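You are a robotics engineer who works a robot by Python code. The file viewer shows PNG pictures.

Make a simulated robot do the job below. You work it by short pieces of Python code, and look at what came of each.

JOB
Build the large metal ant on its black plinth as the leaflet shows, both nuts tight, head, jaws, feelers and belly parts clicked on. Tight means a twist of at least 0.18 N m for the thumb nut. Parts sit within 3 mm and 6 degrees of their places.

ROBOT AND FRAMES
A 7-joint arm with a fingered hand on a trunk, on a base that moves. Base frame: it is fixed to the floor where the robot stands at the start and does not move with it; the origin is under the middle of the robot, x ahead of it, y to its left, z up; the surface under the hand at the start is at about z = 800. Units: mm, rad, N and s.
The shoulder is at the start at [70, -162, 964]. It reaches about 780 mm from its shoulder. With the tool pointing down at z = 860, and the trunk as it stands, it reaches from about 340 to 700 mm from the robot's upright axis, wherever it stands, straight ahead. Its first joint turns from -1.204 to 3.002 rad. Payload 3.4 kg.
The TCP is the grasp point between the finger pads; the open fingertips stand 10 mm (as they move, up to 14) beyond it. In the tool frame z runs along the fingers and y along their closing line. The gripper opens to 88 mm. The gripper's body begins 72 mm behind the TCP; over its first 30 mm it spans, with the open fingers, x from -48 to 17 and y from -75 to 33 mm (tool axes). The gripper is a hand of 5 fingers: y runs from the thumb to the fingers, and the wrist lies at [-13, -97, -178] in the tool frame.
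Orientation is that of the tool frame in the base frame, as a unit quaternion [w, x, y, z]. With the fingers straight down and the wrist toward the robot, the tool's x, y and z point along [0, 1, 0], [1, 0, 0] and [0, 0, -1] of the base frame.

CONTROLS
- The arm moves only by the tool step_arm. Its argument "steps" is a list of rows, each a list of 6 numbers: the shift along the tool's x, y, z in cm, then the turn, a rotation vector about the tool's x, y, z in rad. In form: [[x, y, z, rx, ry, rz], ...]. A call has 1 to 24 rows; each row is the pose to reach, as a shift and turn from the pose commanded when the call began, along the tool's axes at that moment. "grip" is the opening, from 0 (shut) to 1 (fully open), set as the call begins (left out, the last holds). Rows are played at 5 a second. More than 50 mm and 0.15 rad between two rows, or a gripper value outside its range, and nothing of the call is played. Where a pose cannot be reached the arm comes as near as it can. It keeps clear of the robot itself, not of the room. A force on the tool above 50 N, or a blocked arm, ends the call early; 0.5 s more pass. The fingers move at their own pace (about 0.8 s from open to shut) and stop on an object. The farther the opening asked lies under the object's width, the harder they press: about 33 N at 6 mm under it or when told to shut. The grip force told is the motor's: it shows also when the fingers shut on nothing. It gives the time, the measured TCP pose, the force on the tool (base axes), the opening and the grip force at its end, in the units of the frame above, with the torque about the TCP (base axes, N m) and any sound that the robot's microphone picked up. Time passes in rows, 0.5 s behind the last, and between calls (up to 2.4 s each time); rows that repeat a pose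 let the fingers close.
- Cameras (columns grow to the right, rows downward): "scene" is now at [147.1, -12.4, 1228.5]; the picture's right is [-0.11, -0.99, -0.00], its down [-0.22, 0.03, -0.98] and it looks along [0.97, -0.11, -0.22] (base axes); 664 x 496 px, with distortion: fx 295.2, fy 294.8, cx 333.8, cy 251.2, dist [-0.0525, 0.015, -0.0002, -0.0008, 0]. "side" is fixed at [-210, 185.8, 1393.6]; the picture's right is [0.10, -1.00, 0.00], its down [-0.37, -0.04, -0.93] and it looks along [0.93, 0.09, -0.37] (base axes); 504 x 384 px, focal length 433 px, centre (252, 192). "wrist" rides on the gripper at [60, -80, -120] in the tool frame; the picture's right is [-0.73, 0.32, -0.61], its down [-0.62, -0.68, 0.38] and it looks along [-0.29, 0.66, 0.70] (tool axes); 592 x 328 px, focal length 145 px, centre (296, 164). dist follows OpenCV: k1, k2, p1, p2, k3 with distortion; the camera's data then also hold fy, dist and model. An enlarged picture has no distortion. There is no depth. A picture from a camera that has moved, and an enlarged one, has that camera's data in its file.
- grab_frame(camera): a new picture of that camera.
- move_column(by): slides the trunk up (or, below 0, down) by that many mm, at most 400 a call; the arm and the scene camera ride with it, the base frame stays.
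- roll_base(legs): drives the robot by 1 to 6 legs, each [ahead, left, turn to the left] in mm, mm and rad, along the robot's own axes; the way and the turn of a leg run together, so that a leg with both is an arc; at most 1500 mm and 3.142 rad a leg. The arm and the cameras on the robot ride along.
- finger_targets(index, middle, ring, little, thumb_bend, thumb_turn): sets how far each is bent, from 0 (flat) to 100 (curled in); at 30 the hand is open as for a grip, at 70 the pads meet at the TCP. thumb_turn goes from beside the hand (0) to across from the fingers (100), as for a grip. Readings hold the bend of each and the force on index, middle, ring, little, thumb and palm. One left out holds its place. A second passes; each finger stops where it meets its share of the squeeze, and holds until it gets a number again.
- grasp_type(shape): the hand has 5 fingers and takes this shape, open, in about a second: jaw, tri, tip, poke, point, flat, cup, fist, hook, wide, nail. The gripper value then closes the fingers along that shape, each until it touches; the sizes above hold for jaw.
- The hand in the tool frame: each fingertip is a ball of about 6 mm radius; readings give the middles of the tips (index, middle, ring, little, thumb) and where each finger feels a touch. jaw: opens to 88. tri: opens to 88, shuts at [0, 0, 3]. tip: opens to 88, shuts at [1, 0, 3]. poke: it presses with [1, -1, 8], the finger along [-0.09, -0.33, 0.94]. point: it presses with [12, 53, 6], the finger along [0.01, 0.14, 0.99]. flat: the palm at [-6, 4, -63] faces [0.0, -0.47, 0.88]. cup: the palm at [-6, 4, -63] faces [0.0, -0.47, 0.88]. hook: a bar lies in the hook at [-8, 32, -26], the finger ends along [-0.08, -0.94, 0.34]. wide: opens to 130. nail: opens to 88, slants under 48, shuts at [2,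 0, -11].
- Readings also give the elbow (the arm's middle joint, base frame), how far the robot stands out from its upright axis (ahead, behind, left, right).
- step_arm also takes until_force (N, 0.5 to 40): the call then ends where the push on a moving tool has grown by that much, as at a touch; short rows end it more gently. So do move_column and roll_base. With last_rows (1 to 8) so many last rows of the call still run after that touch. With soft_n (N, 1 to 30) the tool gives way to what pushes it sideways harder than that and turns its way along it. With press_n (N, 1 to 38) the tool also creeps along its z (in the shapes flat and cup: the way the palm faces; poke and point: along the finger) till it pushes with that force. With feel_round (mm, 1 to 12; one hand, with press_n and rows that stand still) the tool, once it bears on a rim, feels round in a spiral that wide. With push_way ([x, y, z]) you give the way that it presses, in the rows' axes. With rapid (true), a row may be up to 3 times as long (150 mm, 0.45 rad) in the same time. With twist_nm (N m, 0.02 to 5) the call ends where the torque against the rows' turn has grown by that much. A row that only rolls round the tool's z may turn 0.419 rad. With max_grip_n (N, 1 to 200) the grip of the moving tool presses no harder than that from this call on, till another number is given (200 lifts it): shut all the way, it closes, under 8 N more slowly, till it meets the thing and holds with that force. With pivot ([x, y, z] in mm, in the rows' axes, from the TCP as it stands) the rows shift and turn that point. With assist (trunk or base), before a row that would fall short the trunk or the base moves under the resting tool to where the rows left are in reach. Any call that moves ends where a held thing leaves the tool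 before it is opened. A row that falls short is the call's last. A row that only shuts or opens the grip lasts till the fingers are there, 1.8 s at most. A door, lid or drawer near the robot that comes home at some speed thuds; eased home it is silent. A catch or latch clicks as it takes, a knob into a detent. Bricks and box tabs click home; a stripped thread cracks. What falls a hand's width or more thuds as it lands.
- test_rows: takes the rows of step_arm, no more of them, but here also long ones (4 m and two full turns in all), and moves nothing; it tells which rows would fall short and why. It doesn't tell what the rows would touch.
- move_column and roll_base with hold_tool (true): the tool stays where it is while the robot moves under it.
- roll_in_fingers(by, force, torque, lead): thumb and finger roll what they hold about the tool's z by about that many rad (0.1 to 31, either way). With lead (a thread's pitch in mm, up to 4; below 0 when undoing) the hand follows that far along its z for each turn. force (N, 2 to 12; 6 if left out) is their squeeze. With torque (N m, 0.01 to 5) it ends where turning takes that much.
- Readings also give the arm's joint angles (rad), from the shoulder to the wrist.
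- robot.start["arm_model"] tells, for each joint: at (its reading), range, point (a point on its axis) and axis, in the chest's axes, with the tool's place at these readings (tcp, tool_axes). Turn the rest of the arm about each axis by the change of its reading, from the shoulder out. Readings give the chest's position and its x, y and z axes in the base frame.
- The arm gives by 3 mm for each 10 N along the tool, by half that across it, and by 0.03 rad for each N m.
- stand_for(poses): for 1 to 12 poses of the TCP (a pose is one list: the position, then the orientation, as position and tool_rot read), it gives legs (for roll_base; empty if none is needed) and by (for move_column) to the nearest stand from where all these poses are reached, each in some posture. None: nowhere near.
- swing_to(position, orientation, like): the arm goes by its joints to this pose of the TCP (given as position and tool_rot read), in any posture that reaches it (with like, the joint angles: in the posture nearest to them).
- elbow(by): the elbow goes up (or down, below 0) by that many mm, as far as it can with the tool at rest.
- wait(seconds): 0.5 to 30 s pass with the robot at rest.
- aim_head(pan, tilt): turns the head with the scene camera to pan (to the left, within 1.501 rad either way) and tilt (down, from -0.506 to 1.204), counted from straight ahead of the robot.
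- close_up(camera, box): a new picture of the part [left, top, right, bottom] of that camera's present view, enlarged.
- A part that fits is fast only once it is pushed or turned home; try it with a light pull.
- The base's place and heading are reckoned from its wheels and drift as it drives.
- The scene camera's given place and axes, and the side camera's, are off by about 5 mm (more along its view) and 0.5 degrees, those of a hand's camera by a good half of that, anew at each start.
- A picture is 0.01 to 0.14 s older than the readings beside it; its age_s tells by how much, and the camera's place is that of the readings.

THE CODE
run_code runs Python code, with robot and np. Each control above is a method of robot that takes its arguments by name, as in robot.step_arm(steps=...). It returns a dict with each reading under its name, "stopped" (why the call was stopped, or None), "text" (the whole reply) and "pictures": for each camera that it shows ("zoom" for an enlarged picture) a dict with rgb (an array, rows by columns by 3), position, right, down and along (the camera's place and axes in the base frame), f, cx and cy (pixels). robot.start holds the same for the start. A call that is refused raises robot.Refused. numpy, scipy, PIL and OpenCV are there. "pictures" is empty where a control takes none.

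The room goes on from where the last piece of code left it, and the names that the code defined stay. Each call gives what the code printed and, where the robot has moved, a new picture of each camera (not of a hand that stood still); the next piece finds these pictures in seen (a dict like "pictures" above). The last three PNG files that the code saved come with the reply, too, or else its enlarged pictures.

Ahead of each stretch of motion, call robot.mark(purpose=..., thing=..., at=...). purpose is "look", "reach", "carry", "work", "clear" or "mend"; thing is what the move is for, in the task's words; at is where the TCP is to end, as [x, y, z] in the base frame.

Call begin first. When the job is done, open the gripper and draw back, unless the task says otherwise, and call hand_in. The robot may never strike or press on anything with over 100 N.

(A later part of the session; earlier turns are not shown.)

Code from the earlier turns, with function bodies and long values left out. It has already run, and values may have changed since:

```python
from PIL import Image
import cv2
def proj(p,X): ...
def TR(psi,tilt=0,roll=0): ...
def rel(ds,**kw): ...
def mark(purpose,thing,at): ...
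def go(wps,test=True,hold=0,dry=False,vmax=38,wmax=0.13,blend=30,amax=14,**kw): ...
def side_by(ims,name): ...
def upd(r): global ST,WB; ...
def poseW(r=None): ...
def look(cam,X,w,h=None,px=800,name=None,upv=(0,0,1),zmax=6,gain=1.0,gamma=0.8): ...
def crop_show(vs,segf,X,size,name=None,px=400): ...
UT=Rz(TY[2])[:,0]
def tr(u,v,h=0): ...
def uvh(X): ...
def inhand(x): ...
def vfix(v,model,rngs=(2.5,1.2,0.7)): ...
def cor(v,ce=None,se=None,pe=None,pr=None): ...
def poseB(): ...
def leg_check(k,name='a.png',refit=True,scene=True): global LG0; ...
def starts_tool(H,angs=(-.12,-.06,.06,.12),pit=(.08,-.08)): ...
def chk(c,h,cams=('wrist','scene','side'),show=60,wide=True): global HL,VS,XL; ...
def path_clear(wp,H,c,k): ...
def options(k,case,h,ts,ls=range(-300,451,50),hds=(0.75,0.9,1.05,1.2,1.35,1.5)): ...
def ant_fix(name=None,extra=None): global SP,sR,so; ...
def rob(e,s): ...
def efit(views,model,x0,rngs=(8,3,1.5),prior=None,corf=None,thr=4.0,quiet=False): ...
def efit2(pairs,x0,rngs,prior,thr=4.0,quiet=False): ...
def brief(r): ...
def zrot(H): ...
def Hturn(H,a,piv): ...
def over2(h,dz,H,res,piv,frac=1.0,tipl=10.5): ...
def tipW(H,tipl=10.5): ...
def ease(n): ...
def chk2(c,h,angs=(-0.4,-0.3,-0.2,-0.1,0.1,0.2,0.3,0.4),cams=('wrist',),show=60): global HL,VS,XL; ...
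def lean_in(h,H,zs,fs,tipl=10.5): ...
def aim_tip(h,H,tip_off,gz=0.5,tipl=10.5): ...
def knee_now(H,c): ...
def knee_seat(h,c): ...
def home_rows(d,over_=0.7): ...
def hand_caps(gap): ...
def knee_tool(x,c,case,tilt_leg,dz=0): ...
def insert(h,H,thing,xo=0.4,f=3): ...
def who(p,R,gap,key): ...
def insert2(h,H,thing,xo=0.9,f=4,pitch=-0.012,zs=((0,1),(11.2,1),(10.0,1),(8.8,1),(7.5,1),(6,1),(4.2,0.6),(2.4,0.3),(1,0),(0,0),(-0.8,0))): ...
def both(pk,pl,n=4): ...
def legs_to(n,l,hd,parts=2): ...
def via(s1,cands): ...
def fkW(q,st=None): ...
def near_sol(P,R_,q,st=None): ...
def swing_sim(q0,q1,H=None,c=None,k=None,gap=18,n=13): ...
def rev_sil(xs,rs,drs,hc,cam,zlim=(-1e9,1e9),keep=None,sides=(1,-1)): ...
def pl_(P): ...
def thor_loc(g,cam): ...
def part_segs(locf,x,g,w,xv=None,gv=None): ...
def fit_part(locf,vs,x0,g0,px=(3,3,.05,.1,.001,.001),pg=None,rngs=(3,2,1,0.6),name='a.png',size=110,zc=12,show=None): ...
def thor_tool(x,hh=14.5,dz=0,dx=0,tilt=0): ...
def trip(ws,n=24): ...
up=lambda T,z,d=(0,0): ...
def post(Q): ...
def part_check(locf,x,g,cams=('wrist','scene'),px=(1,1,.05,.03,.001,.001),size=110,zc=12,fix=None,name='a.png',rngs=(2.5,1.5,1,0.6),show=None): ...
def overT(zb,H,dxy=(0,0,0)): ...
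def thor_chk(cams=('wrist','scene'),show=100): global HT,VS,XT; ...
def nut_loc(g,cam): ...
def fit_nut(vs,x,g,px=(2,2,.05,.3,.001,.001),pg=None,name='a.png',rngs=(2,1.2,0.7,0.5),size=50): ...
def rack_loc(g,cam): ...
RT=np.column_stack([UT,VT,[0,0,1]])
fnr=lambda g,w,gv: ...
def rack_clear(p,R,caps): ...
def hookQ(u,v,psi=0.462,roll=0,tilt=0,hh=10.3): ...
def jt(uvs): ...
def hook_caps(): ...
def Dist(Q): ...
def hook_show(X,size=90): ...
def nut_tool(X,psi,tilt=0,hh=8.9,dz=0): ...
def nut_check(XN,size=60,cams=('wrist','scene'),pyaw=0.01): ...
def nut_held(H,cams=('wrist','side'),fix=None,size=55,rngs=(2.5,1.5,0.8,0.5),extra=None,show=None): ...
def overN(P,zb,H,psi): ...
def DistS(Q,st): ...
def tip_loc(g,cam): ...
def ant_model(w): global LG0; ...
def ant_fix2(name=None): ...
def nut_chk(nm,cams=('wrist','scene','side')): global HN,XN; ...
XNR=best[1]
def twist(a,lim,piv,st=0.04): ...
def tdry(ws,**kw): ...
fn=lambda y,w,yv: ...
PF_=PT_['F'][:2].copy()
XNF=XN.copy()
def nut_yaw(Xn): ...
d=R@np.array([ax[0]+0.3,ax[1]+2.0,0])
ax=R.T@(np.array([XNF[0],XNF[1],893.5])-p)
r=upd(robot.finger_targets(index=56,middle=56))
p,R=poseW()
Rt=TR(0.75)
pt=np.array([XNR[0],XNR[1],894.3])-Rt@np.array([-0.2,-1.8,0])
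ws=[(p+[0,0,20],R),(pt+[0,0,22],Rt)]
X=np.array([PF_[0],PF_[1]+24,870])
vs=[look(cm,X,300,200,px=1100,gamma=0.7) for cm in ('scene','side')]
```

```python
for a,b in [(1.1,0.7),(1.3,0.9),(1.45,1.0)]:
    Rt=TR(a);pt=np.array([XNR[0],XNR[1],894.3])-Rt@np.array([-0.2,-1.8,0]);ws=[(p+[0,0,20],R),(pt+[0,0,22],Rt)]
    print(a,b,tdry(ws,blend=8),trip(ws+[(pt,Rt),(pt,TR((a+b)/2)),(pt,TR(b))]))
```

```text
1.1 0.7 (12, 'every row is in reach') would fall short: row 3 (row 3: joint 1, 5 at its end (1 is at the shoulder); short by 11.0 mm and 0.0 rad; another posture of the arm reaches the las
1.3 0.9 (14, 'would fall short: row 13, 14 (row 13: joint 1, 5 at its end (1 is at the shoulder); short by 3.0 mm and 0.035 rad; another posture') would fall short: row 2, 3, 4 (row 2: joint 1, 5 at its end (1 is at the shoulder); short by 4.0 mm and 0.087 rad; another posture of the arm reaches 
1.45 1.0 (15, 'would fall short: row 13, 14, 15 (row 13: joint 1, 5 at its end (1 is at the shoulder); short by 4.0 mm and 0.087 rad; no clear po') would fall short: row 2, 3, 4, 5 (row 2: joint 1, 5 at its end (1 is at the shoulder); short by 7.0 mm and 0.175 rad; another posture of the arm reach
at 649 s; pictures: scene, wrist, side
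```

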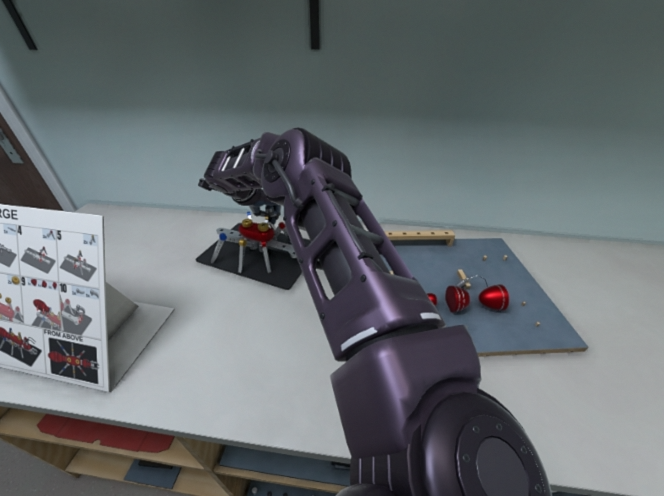

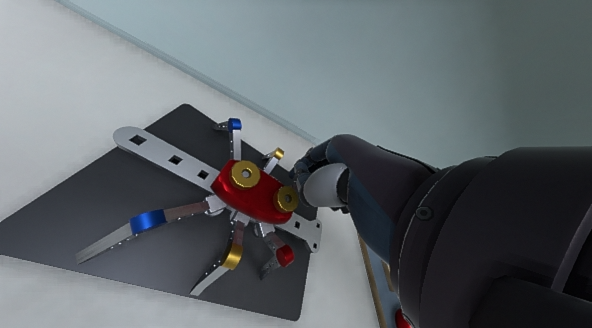

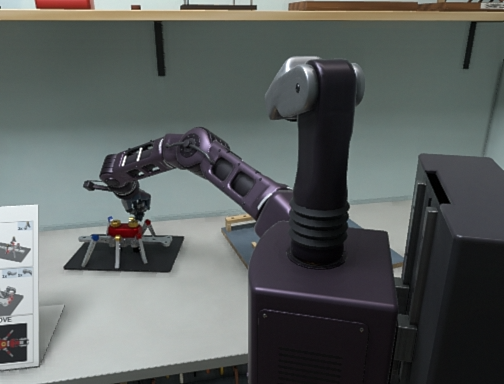

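```python
VW={k:v for k,v in globals().items() if isinstance(v,dict) and 'rgb' in v and 'position' in v and k not in ('v','WB','w','v2','b')}
def vis(v,X):
    w=cor(v);u=proj(w,np.atleast_2d(X))[0];h_,w_=v['rgb'].shape[:2];d=np.array(X)-w['position']
    return (0<u[0]<w_ and 0<u[1]<h_ and d@w['along']>0),v['f']/np.linalg.norm(d),d/np.linalg.norm(d)
for k,v in VW.items():
    try:
        o=[vis(v,tr(u,115,25)) for u in (246,175,115,50)]
        if any(a[0] for a in o): print(k,v.get('cam'),v['rgb'].shape[:2],[int(a[0]) for a in o],'px/mm %.1f'%o[1][1],'dir(u,v,h)',np.round(o[1][2]@RT,2))
    except Exception as e: print(k,'err',e)
v1=look('scene',tr(205,115,25),200,130,px=1200,gamma=0.7)
side_by([v1['rgb']],'a.png')
```

```text
sc err 'cam'
sd err 'cam'
T1 err 'cam'
T2 err 'cam'
A_sc scene (1100, 1800) [1, 1, 1, 1] px/mm 3.6 dir(u,v,h) [ 0.32  0.82 -0.47]
A_sd side (1100, 1800) [1, 1, 1, 1] px/mm 3.5 dir(u,v,h) [ 0.44  0.76 -0.48]
A_wr wrist (1111, 1500) [1, 1, 1, 1] px/mm 3.0 dir(u,v,h) [ 0.01  0.7  -0.71]
B0 err 'read'
B_sc scene (1500, 1500) [1, 1, 1, 1] px/mm 3.9 dir(u,v,h) [ 0.17  0.67 -0.72]
B_wr wrist (1333, 1100) [0, 1, 1, 1] px/mm 3.3 dir(u,v,h) [ 0.62  0.32 -0.71]
C_sc scene (1520, 1200) [1, 1, 0, 0] px/mm 4.5 dir(u,v,h) [ 0.16  0.67 -0.72]
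w0 err 'cam'
E_wr wrist (1395, 1500) [1, 1, 1, 1] px/mm 3.5 dir(u,v,h) [-0.34 -0.29 -0.89]
F_scT scene (960, 1200) [1, 1, 1, 1] px/mm 2.2 dir(u,v,h) [ 0.6   0.5  -0.62]
I_wr wrist (1040, 1200) [1, 1, 1, 0] px/mm 3.6 dir(u,v,h) [ 0.33  0.44 -0.83]
I_wr2 wrist (1021, 1300) [1, 1, 1, 0] px/mm 4.5 dir(u,v,h) [ 0.33  0.44 -0.83]
K_head wrist (1015, 1200) [1, 1, 1, 1] px/mm 4.4 dir(u,v,h) [ 0.95  0.11 -0.29]
K_fe2 wrist (761, 1100) [1, 1, 1, 0] px/mm 10.4 dir(u,v,h) [ 0.95  0.11 -0.29]
K_bel wrist (806, 1100) [1, 1, 1, 0] px/mm 6.5 dir(u,v,h) [ 0.95  0.11 -0.29]
L_head wrist (1015, 1200) [1, 1, 1, 1] px/mm 3.9 dir(u,v,h) [ 0.98  0.1  -0.16]
L_fe2 wrist (761, 1100) [1, 1, 1, 0] px/mm 10.4 dir(u,v,h) [ 0.98  0.1  -0.16]
N_wr wrist (1052, 1700) [1, 1, 1, 1] px/mm 4.1 dir(u,v,h) [ 0.38  0.33 -0.86]
N_sc scene (866, 1300) [1, 1, 1, 1] px/mm 4.2 dir(u,v,h) [ 0.58  0.52 -0.63]
O_wr wrist (944, 1700) [1, 1, 1, 1] px/mm 6.6 dir(u,v,h) [-0.08  0.59 -0.81]
O_wr2 wrist (954, 1500) [0, 0, 1, 1] px/mm 6.9 dir(u,v,h) [-0.08  0.59 -0.81]
P_wr wrist (944, 1700) [1, 1, 1, 1] px/mm 6.6 dir(u,v,h) [-0.07  0.64 -0.77]
P_wr2 wrist (954, 1500) [0, 0, 1, 1] px/mm 6.9 dir(u,v,h) [-0.07  0.64 -0.77]
R_bel2 wrist (1100, 1100) [1, 1, 0, 0] px/mm 7.3 dir(u,v,h) [-0.54  0.09 -0.84]
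at 649 s; pictures: a.png
```

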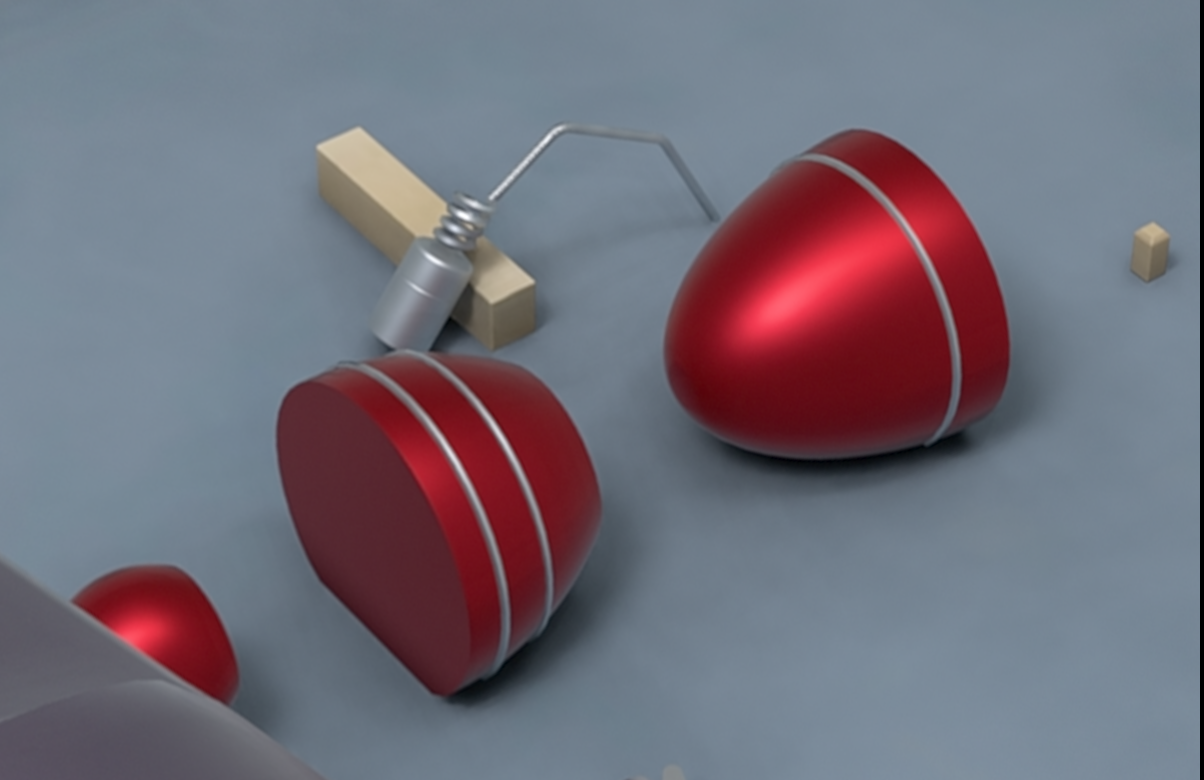

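```python
VW['S_bel']=S_bel=v1
def crops(names,X,size,name,px=620,segf=lambda w:[],cols=3):
    ims=[crop_show([VW[k]],segf,X,size,px=px).copy() for k in names]
    for k,im in zip(names,ims): cv2.putText(im,k,(5,20),0,0.7,(255,255,0),2)
    while len(ims)%cols: ims.append(np.zeros_like(ims[0]))
    Image.fromarray(np.vstack([np.hstack(ims[i:i+cols]) for i in range(0,len(ims),cols)])).save(name)
crops(['O_wr','P_wr','R_bel2','E_wr','N_wr','K_bel'],tr(215,115,22),150,'a.png')
crops(['O_wr','O_wr2','P_wr2','E_wr','N_wr','K_head','L_head','K_bel','B_wr'],tr(115,115,15),70,'b.png',px=600)
```

```text
at 649 s; pictures: a.png, b.png
```

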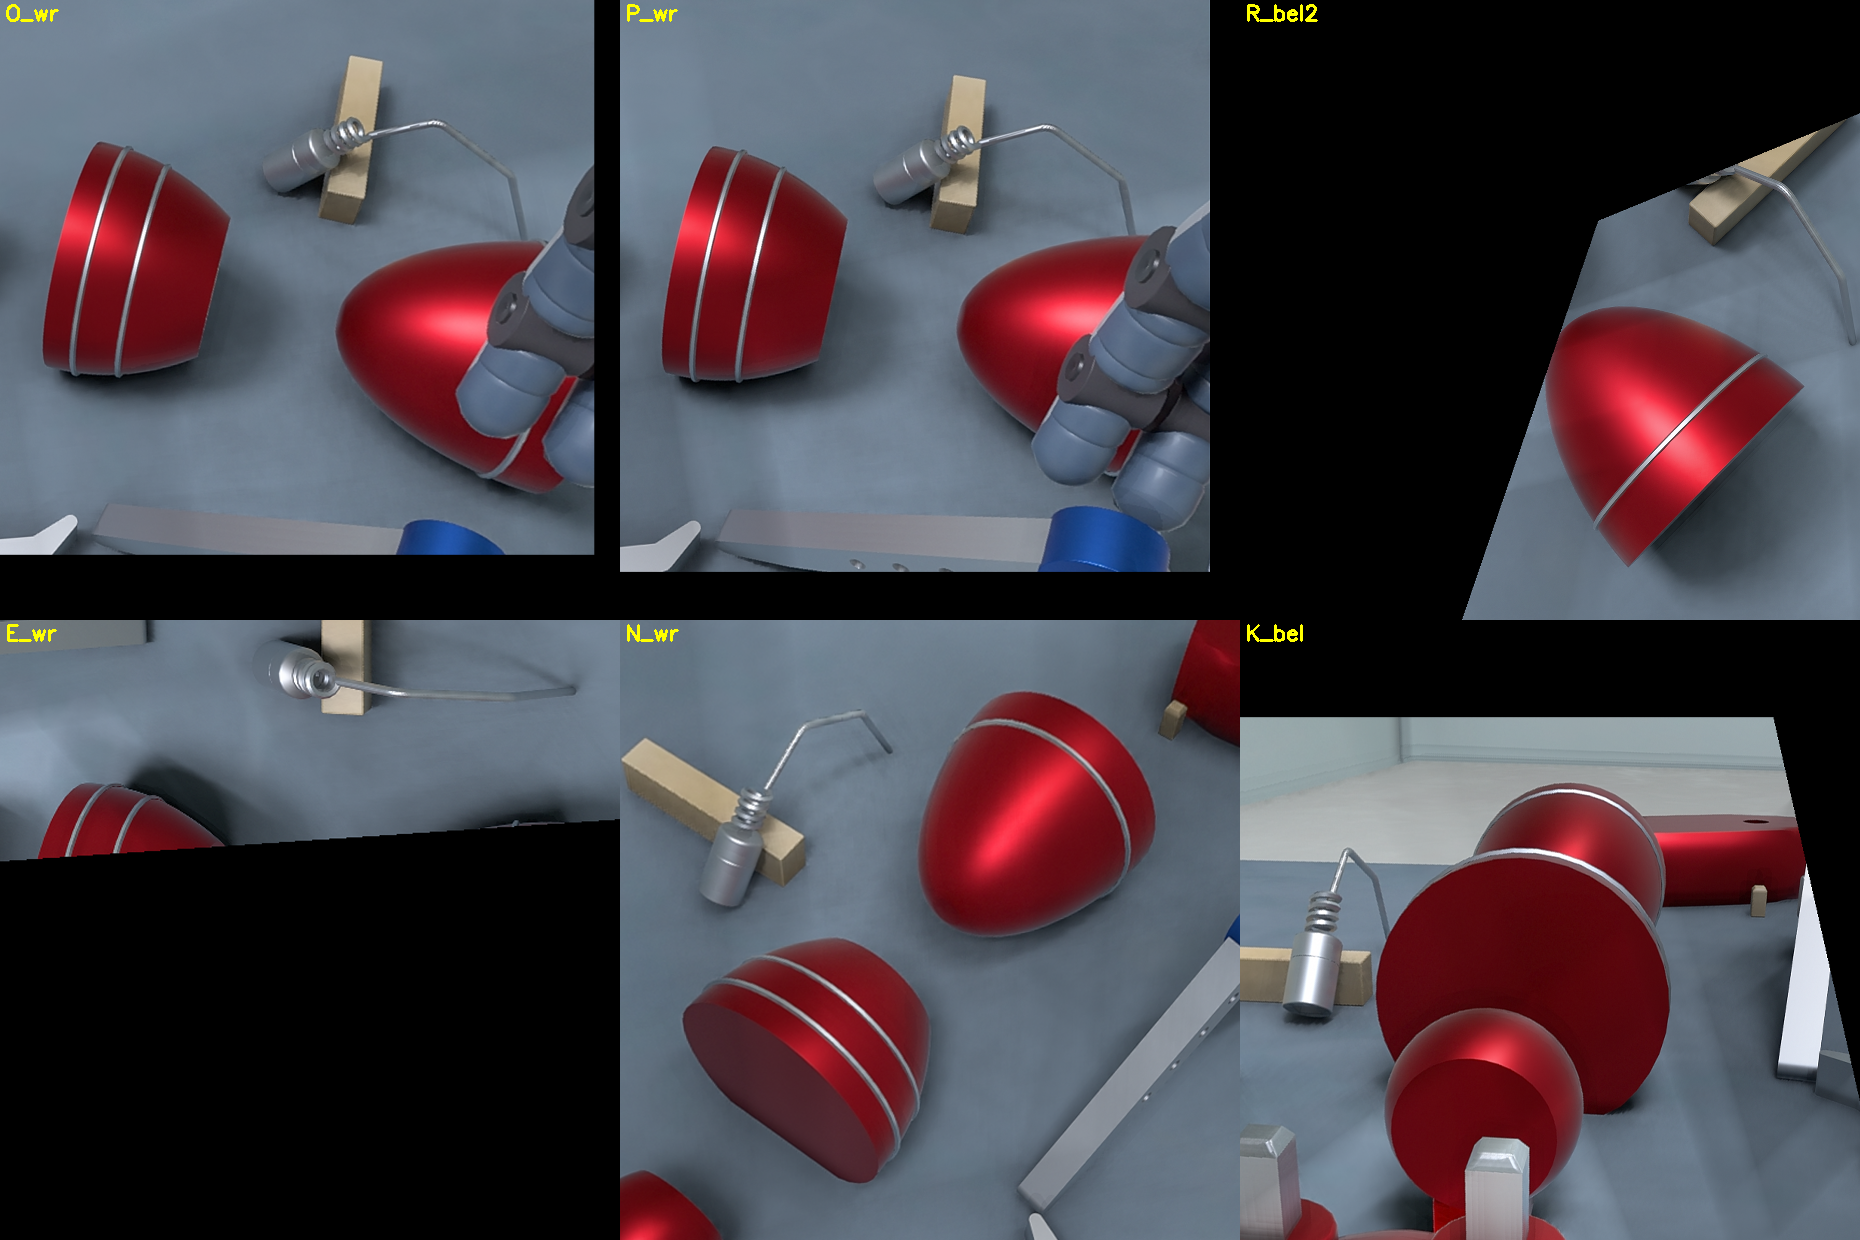

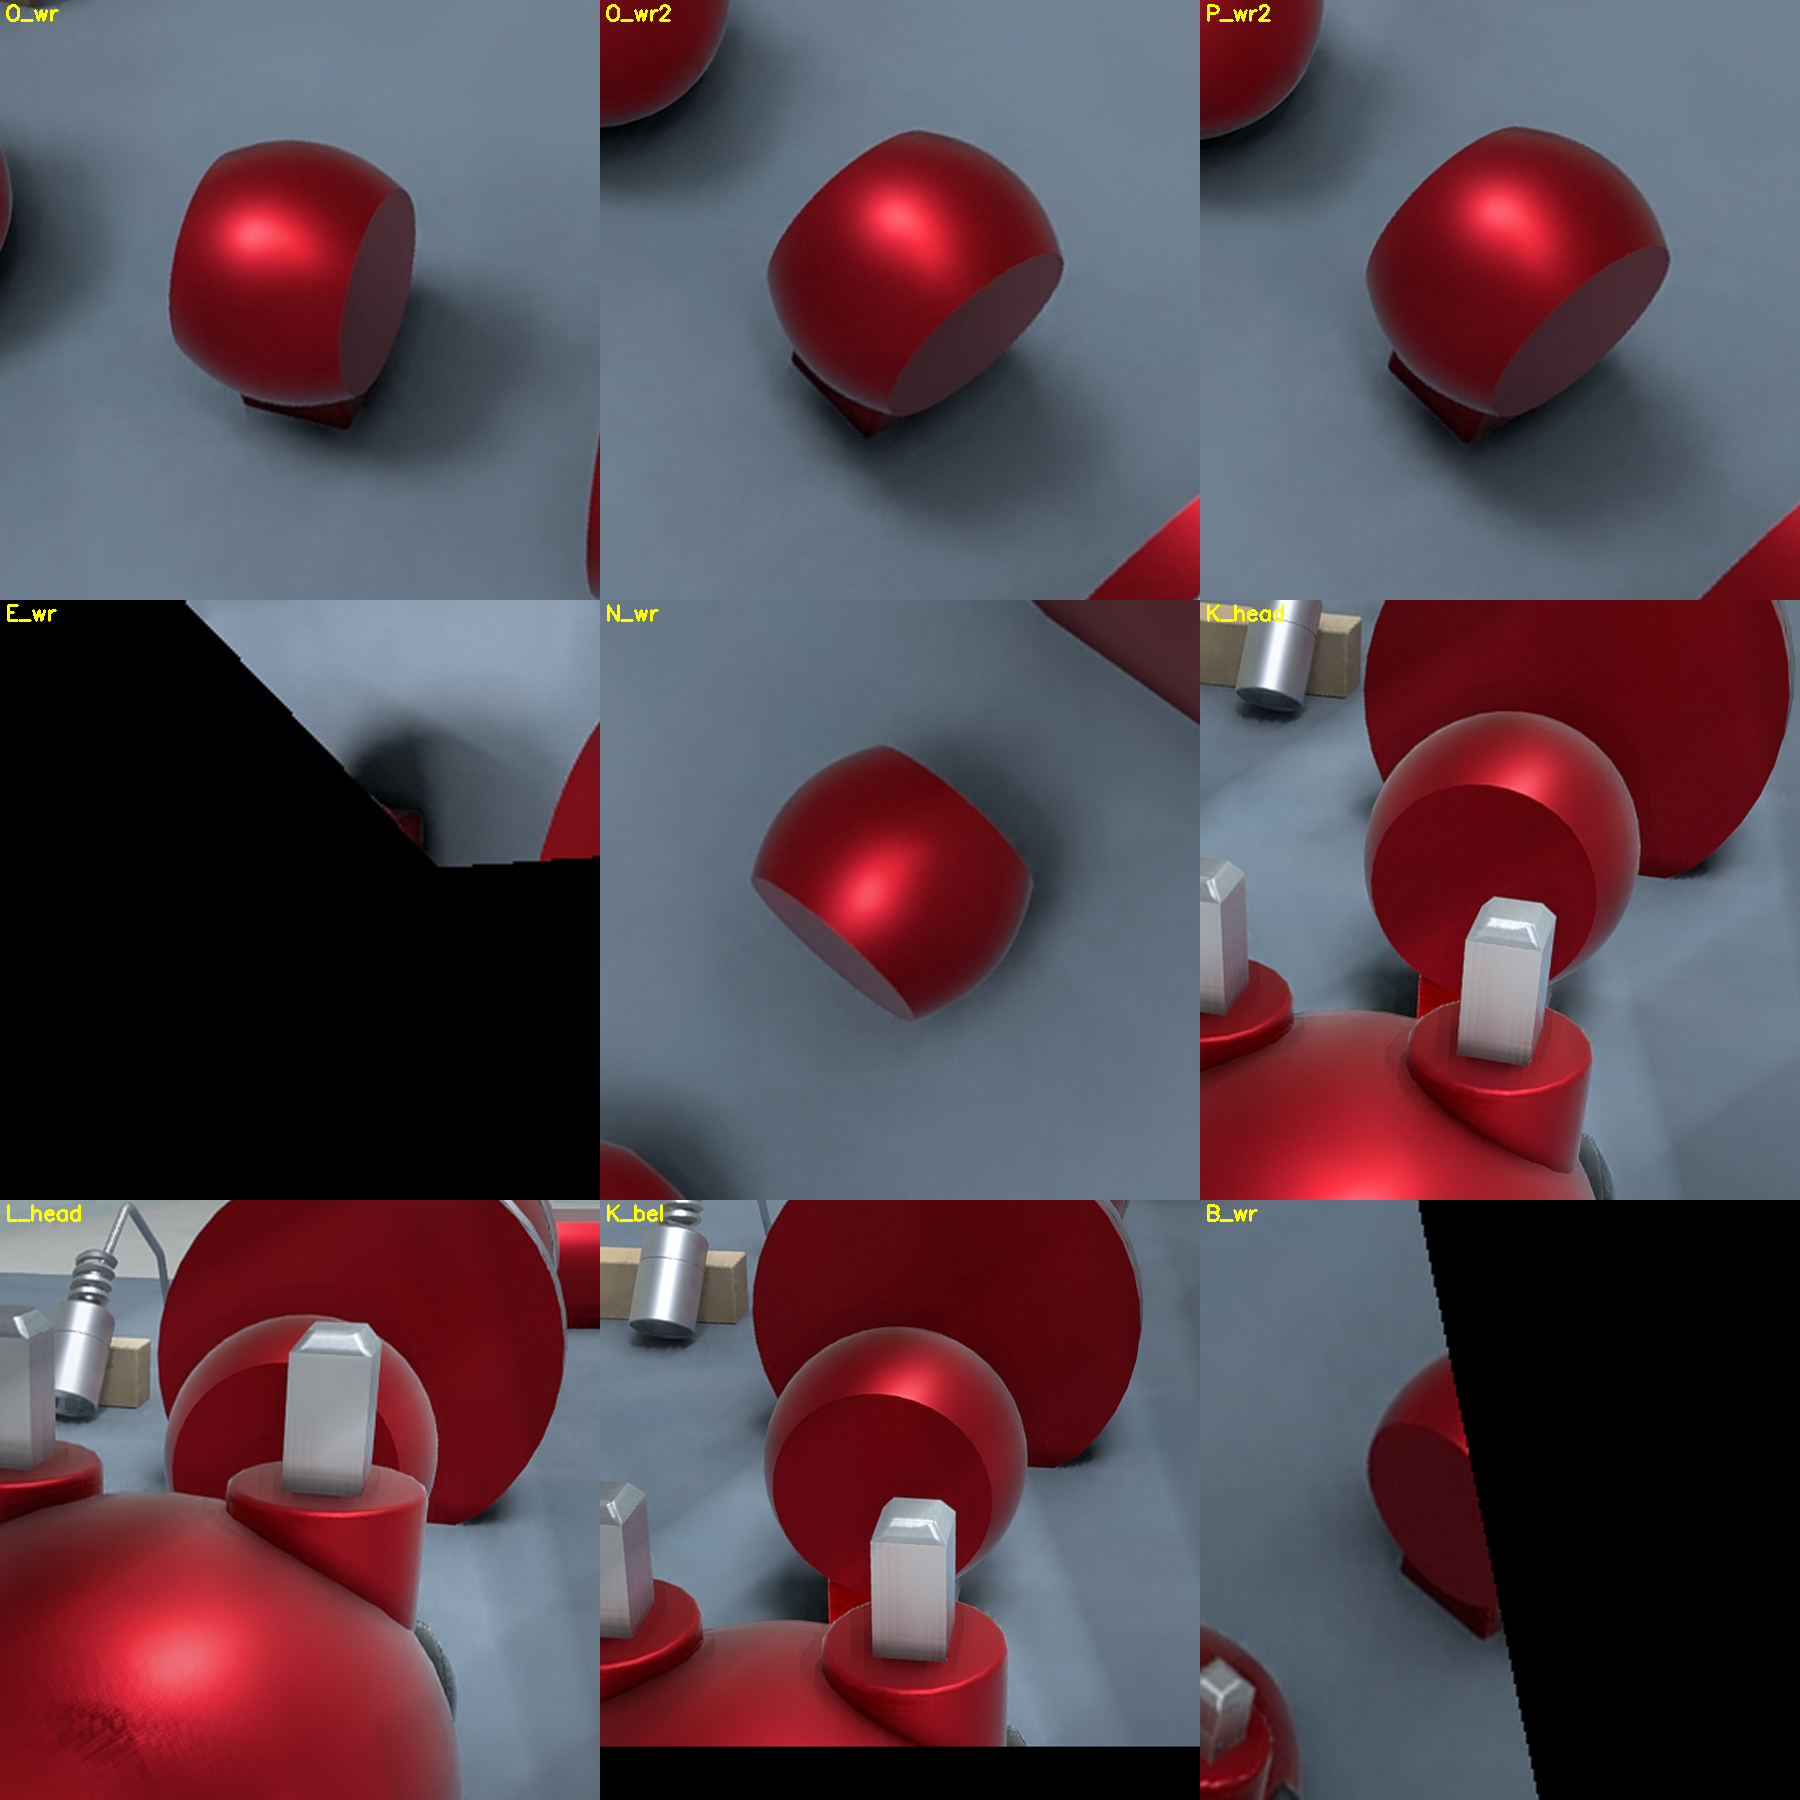

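```python
PEG={'on':False,'s':8.0}
def peg_loc(cam,s=8.0,L=10.5,tp=3.0,dx=0,dy=0,hid=None):
    """square peg under z=0; upright edges and the tip's rim"""
    h=s/2;t=h-1.3;out=[];mask=[];C=np.array([[1,1],[-1,1],[-1,-1],[1,-1]],float)
    N=np.array([[0,1],[-1,0],[0,-1],[1,0]],float);c2=cam[:2]-[dx,dy];fv=[(n@c2)>h for n in N]
    for i in range(4):
        c=C[i];d=C[(i+1)%4];o=np.array([dx,dy]);v_=fv[i] or fv[i-1]
        out+=[([*(o+c*h),-0.5],[*(o+c*h),-(L-tp)]),([*(o+c*h),-(L-tp)],[*(o+c*t),-L]),([*(o+c*t),-L],[*(o+d*t),-L])];mask+=[v_,fv[i]!=fv[i-1],fv[i]]
    return [(np.array(a,float),np.array(b,float)) for a,b in out],mask
def in_barrel(P,g):
    x0,x1,xc,a,R_,hc=g[:6];return (P[:,0]>x0)&(P[:,0]<x1)&(P[:,2]>0)&(((P[:,0]-xc)/a)**2+(P[:,1]**2+(P[:,2]-hc)**2)/R_**2<1)
def hidden(P,cam,inside,lo=0.8,hi=70):
    d=cam-P;d/=np.linalg.norm(d,axis=1)[:,None];t=np.arange(lo,hi,1.5)
    return inside((P[:,None]+d[:,None]*t[None,:,None]).reshape(-1,3)).reshape(len(P),-1).any(1)
def bel_loc(g,cam):
    x0,x1,xc,a,R_,hc=g[:6];rf=lambda x:R_*np.sqrt(np.maximum(1-((x-xc)/a)**2,1e-4))
    lo=np.arcsin(np.clip((x0-xc)/a,-.9995,.9995));hi=np.arcsin(np.clip((x1-xc)/a,-.9995,.9995));xs=xc+a*np.sin(np.linspace(lo,hi,19));rs=rf(xs);drs=-R_**2*(xs-xc)/a**2/rs
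    out,mask=rev_sil(xs,rs,drs,hc,cam,zlim=(0.3,1e9));out=list(out);mask=list(mask)
    gs=np.array(g[:6],float)+[.25,-.25,0,-.3,-.3,0];tt=np.linspace(0,2*np.pi,37)
    for xe in (x0,x1):
        re=rf(np.array(xe));P=np.column_stack([tt*0+xe,re*np.cos(tt),np.maximum(hc+re*np.sin(tt),0)]);m=~hidden(P,cam,lambda Q:in_barrel(Q,gs))&(re>3)
        out+=list(zip(P[:-1],P[1:]));mask+=list(m[:-1]&m[1:])
    o,m=peg_loc(cam,PEG['s'],dx=g[6]);Pm=np.array([(a_+b_)/2 for a_,b_ in o]);Pt=np.array([a_ for a_,b_ in o])*.75+np.array([b_ for a_,b_ in o])*.25
    m=np.array(m)&~hidden(Pt,cam,lambda Q:in_barrel(Q,gs))&PEG['on'];out+=o;mask+=list(m)
    return np.array(out,float),np.array(mask,bool)
TYAW=np.arctan2(UT[1],UT[0]);print(TYAW)
def tpose(u,v,h=0): return np.array([*tr(u,v,h),TYAW,0,0])
def showfit(names,locf,x,g,size,name,zc=20,px=470,cols=4): crops(names,x[:3]+[0,0,zc],size,name,px=px,segf=lambda w:part_segs(locf,x,g,w),cols=cols)
XB2=tpose(255,115);GB2=np.array([-34.5,16,20,54,28,22,0.]);XB1=tpose(175,115);GB1=np.array([-16,17,-13,42,28,22,0.]);XW=tpose(115,115);GW=np.array([-10,10,0,18,15,20,0.])
showfit(['O_wr','R_bel2','N_wr','S_bel','K_bel','I_wr2','N_sc','A_sd'],bel_loc,XB2,GB2,100,'a.png')
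showfit(['O_wr','P_wr','N_wr','S_bel','K_bel','I_wr2','N_sc','A_sd'],bel_loc,XB1,GB1,90,'b.png')
```

```text
-1.1090697887829615
at 649 s; pictures: a.png, b.png
```

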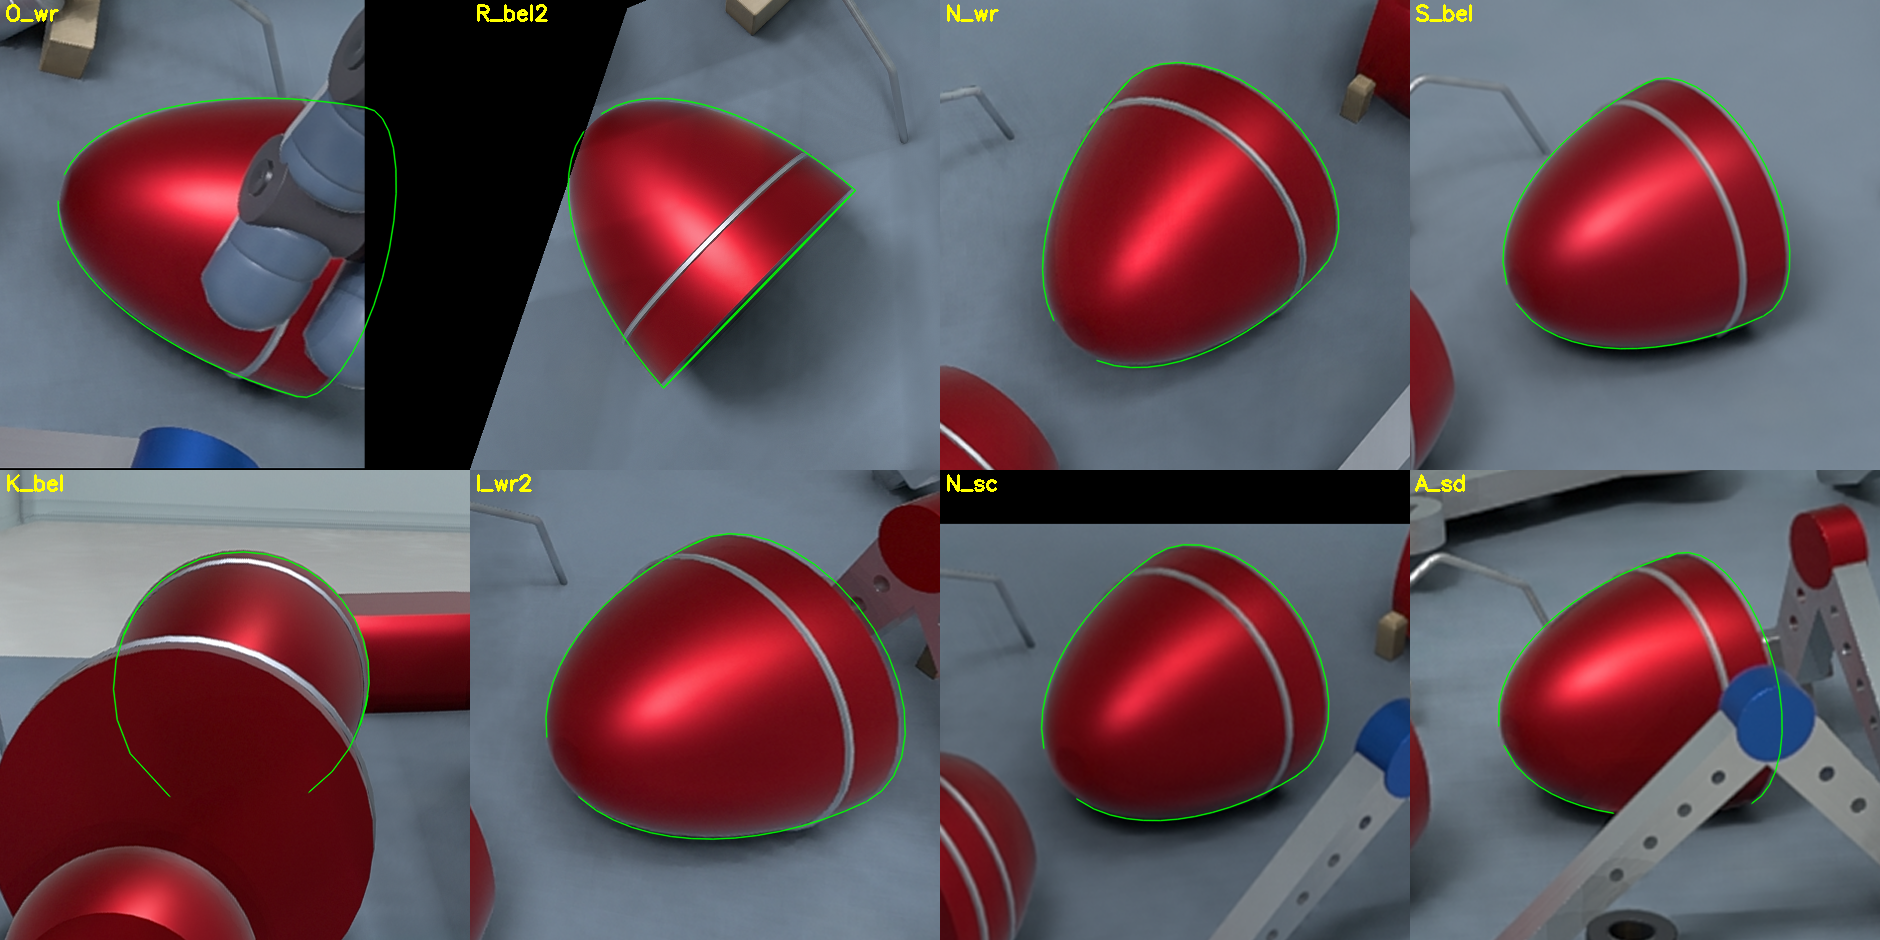

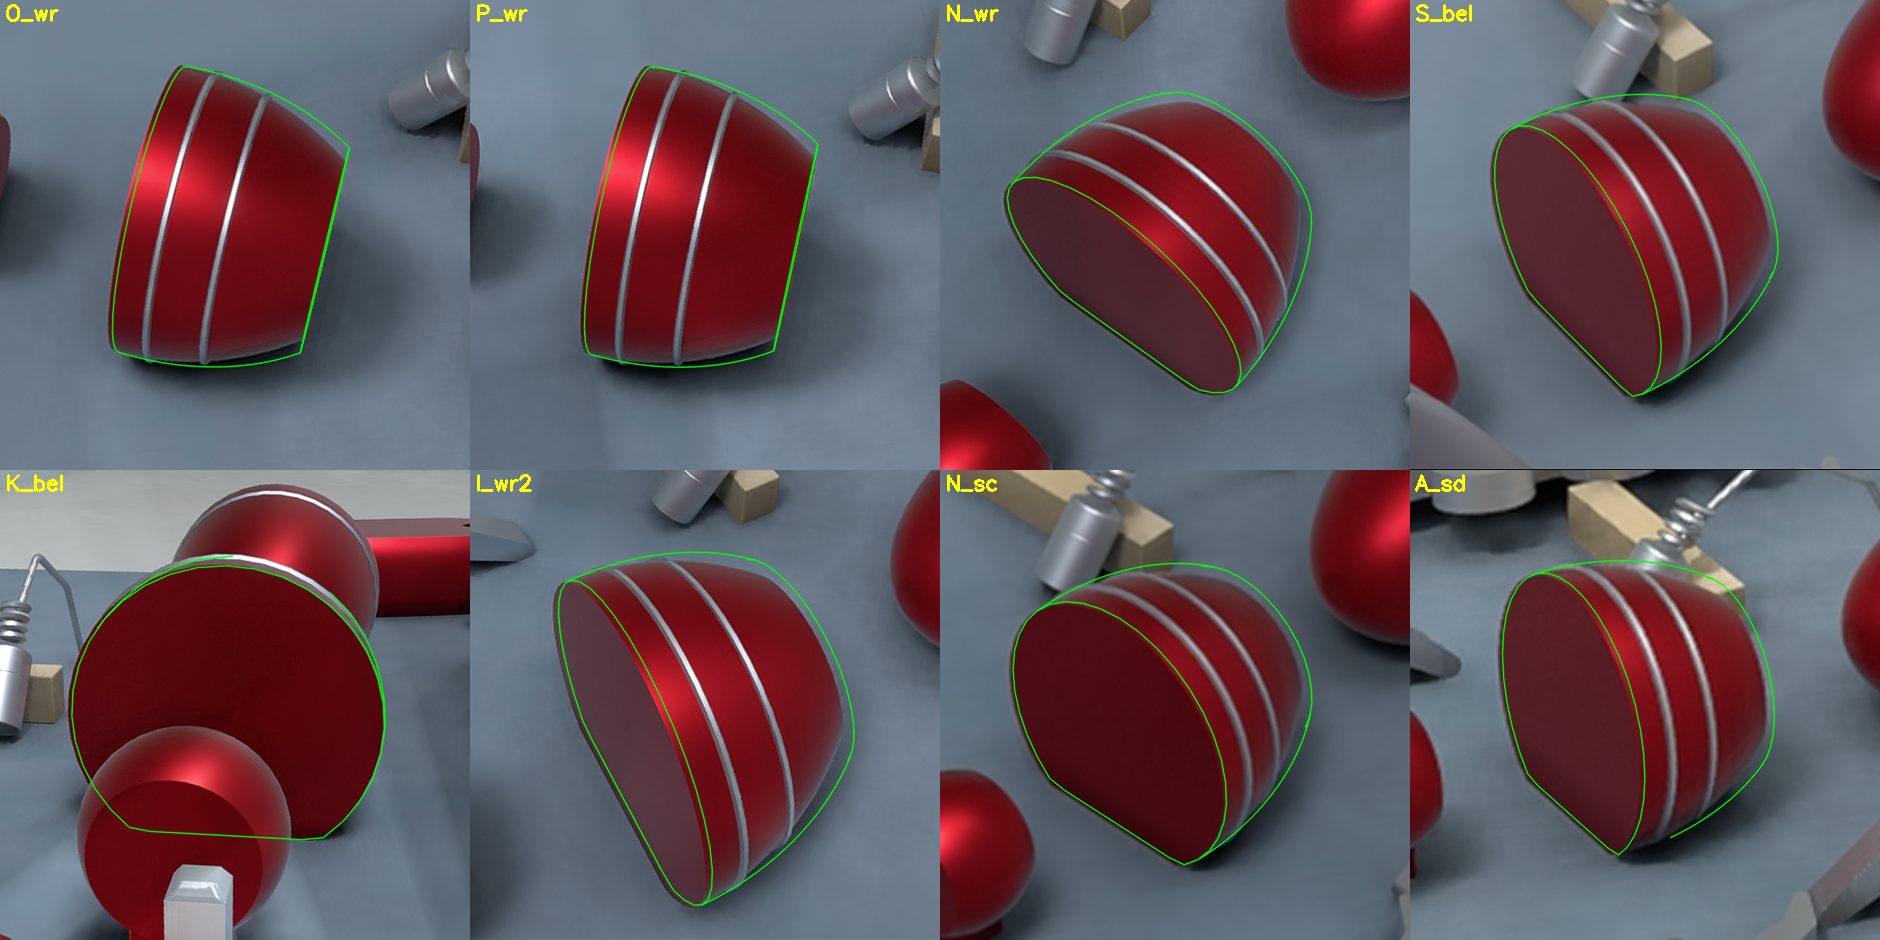

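```python
def vv(names): return [VW[k] for k in names]
XB2,GB2=fit_part(bel_loc,vv(['R_bel2','N_wr','S_bel','I_wr2','N_sc']),XB2,GB2,px=(.01,.01,.01,.05,.001,.001),pg=(2,2,3,3,1,1,1e-4),name=None)
GB2[0]=GB2[2]-GB2[3]
XB2,GB2=fit_part(bel_loc,vv(['R_bel2','N_wr','S_bel','I_wr2','N_sc','O_wr']),XB2,GB2,px=(.3,.3,.01,.05,.001,.001),pg=(1e-3,2,3,3,1,1,1e-4),name=None,rngs=(1.2,0.7))
GB1[2:4]=[-14,40]
XB1,GB1=fit_part(bel_loc,vv(['O_wr','P_wr','N_wr','S_bel','I_wr2','N_sc']),XB1,GB1,px=(.3,.3,.01,.05,.001,.001),pg=(2,2,3,3,1,1,1e-4),name=None)
XW,GW=fit_part(bel_loc,vv(['O_wr','P_wr2','N_wr','K_head','I_wr2','N_sc','K_bel']),XW,GW,px=(.3,.3,.01,.05,.001,.001),pg=(2,2,3,3,1,1,1e-4),name=None)
print([uvh(x[:3]) for x in (XB2,XB1,XW)])
showfit(['O_wr','R_bel2','N_wr','S_bel','K_bel','I_wr2','N_sc','A_sd'],bel_loc,XB2,GB2,100,'a.png')
showfit(['O_wr','P_wr','N_wr','S_bel','K_bel','I_wr2','N_sc','A_sd'],bel_loc,XB1,GB1,90,'b.png')
showfit(['O_wr','P_wr2','N_wr','K_head','K_bel','I_wr2','N_sc','A_sd'],bel_loc,XW,GW,60,'c.png')
```

```text
efit n 563 median 0.14 inliers 0.95 | pose [850.24  54.85 815.91] [-63.38   0.24   0.03] shape [-34.5   14.88  22.37  55.9   28.25  21.87   0.  ]
efit n 659 median 0.13 inliers 0.95 | pose [850.18  54.94 815.91] [-63.41   0.43   0.03] shape [-33.53  14.85  23.37  56.96  28.39  21.85   0.  ]
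efit n 985 median 0.11 inliers 0.94 | pose [814.73 126.59 815.91] [-63.57  -0.02  -0.  ] shape [-16.75  17.23 -17.58  43.37  28.04  21.75   0.  ]
efit n 967 median 0.10 inliers 0.96 | pose [788.08 180.28 815.91] [-63.94  -0.    -0.  ] shape [-9.84 10.05  0.08 17.15 14.8  19.83  0.  ]
[array([254.89, 114.99,   0.  ]), array([174.95, 115.17,  -0.  ]), array([115.01, 115.22,  -0.  ])]
at 649 s; pictures: a.png, b.png, c.png
```

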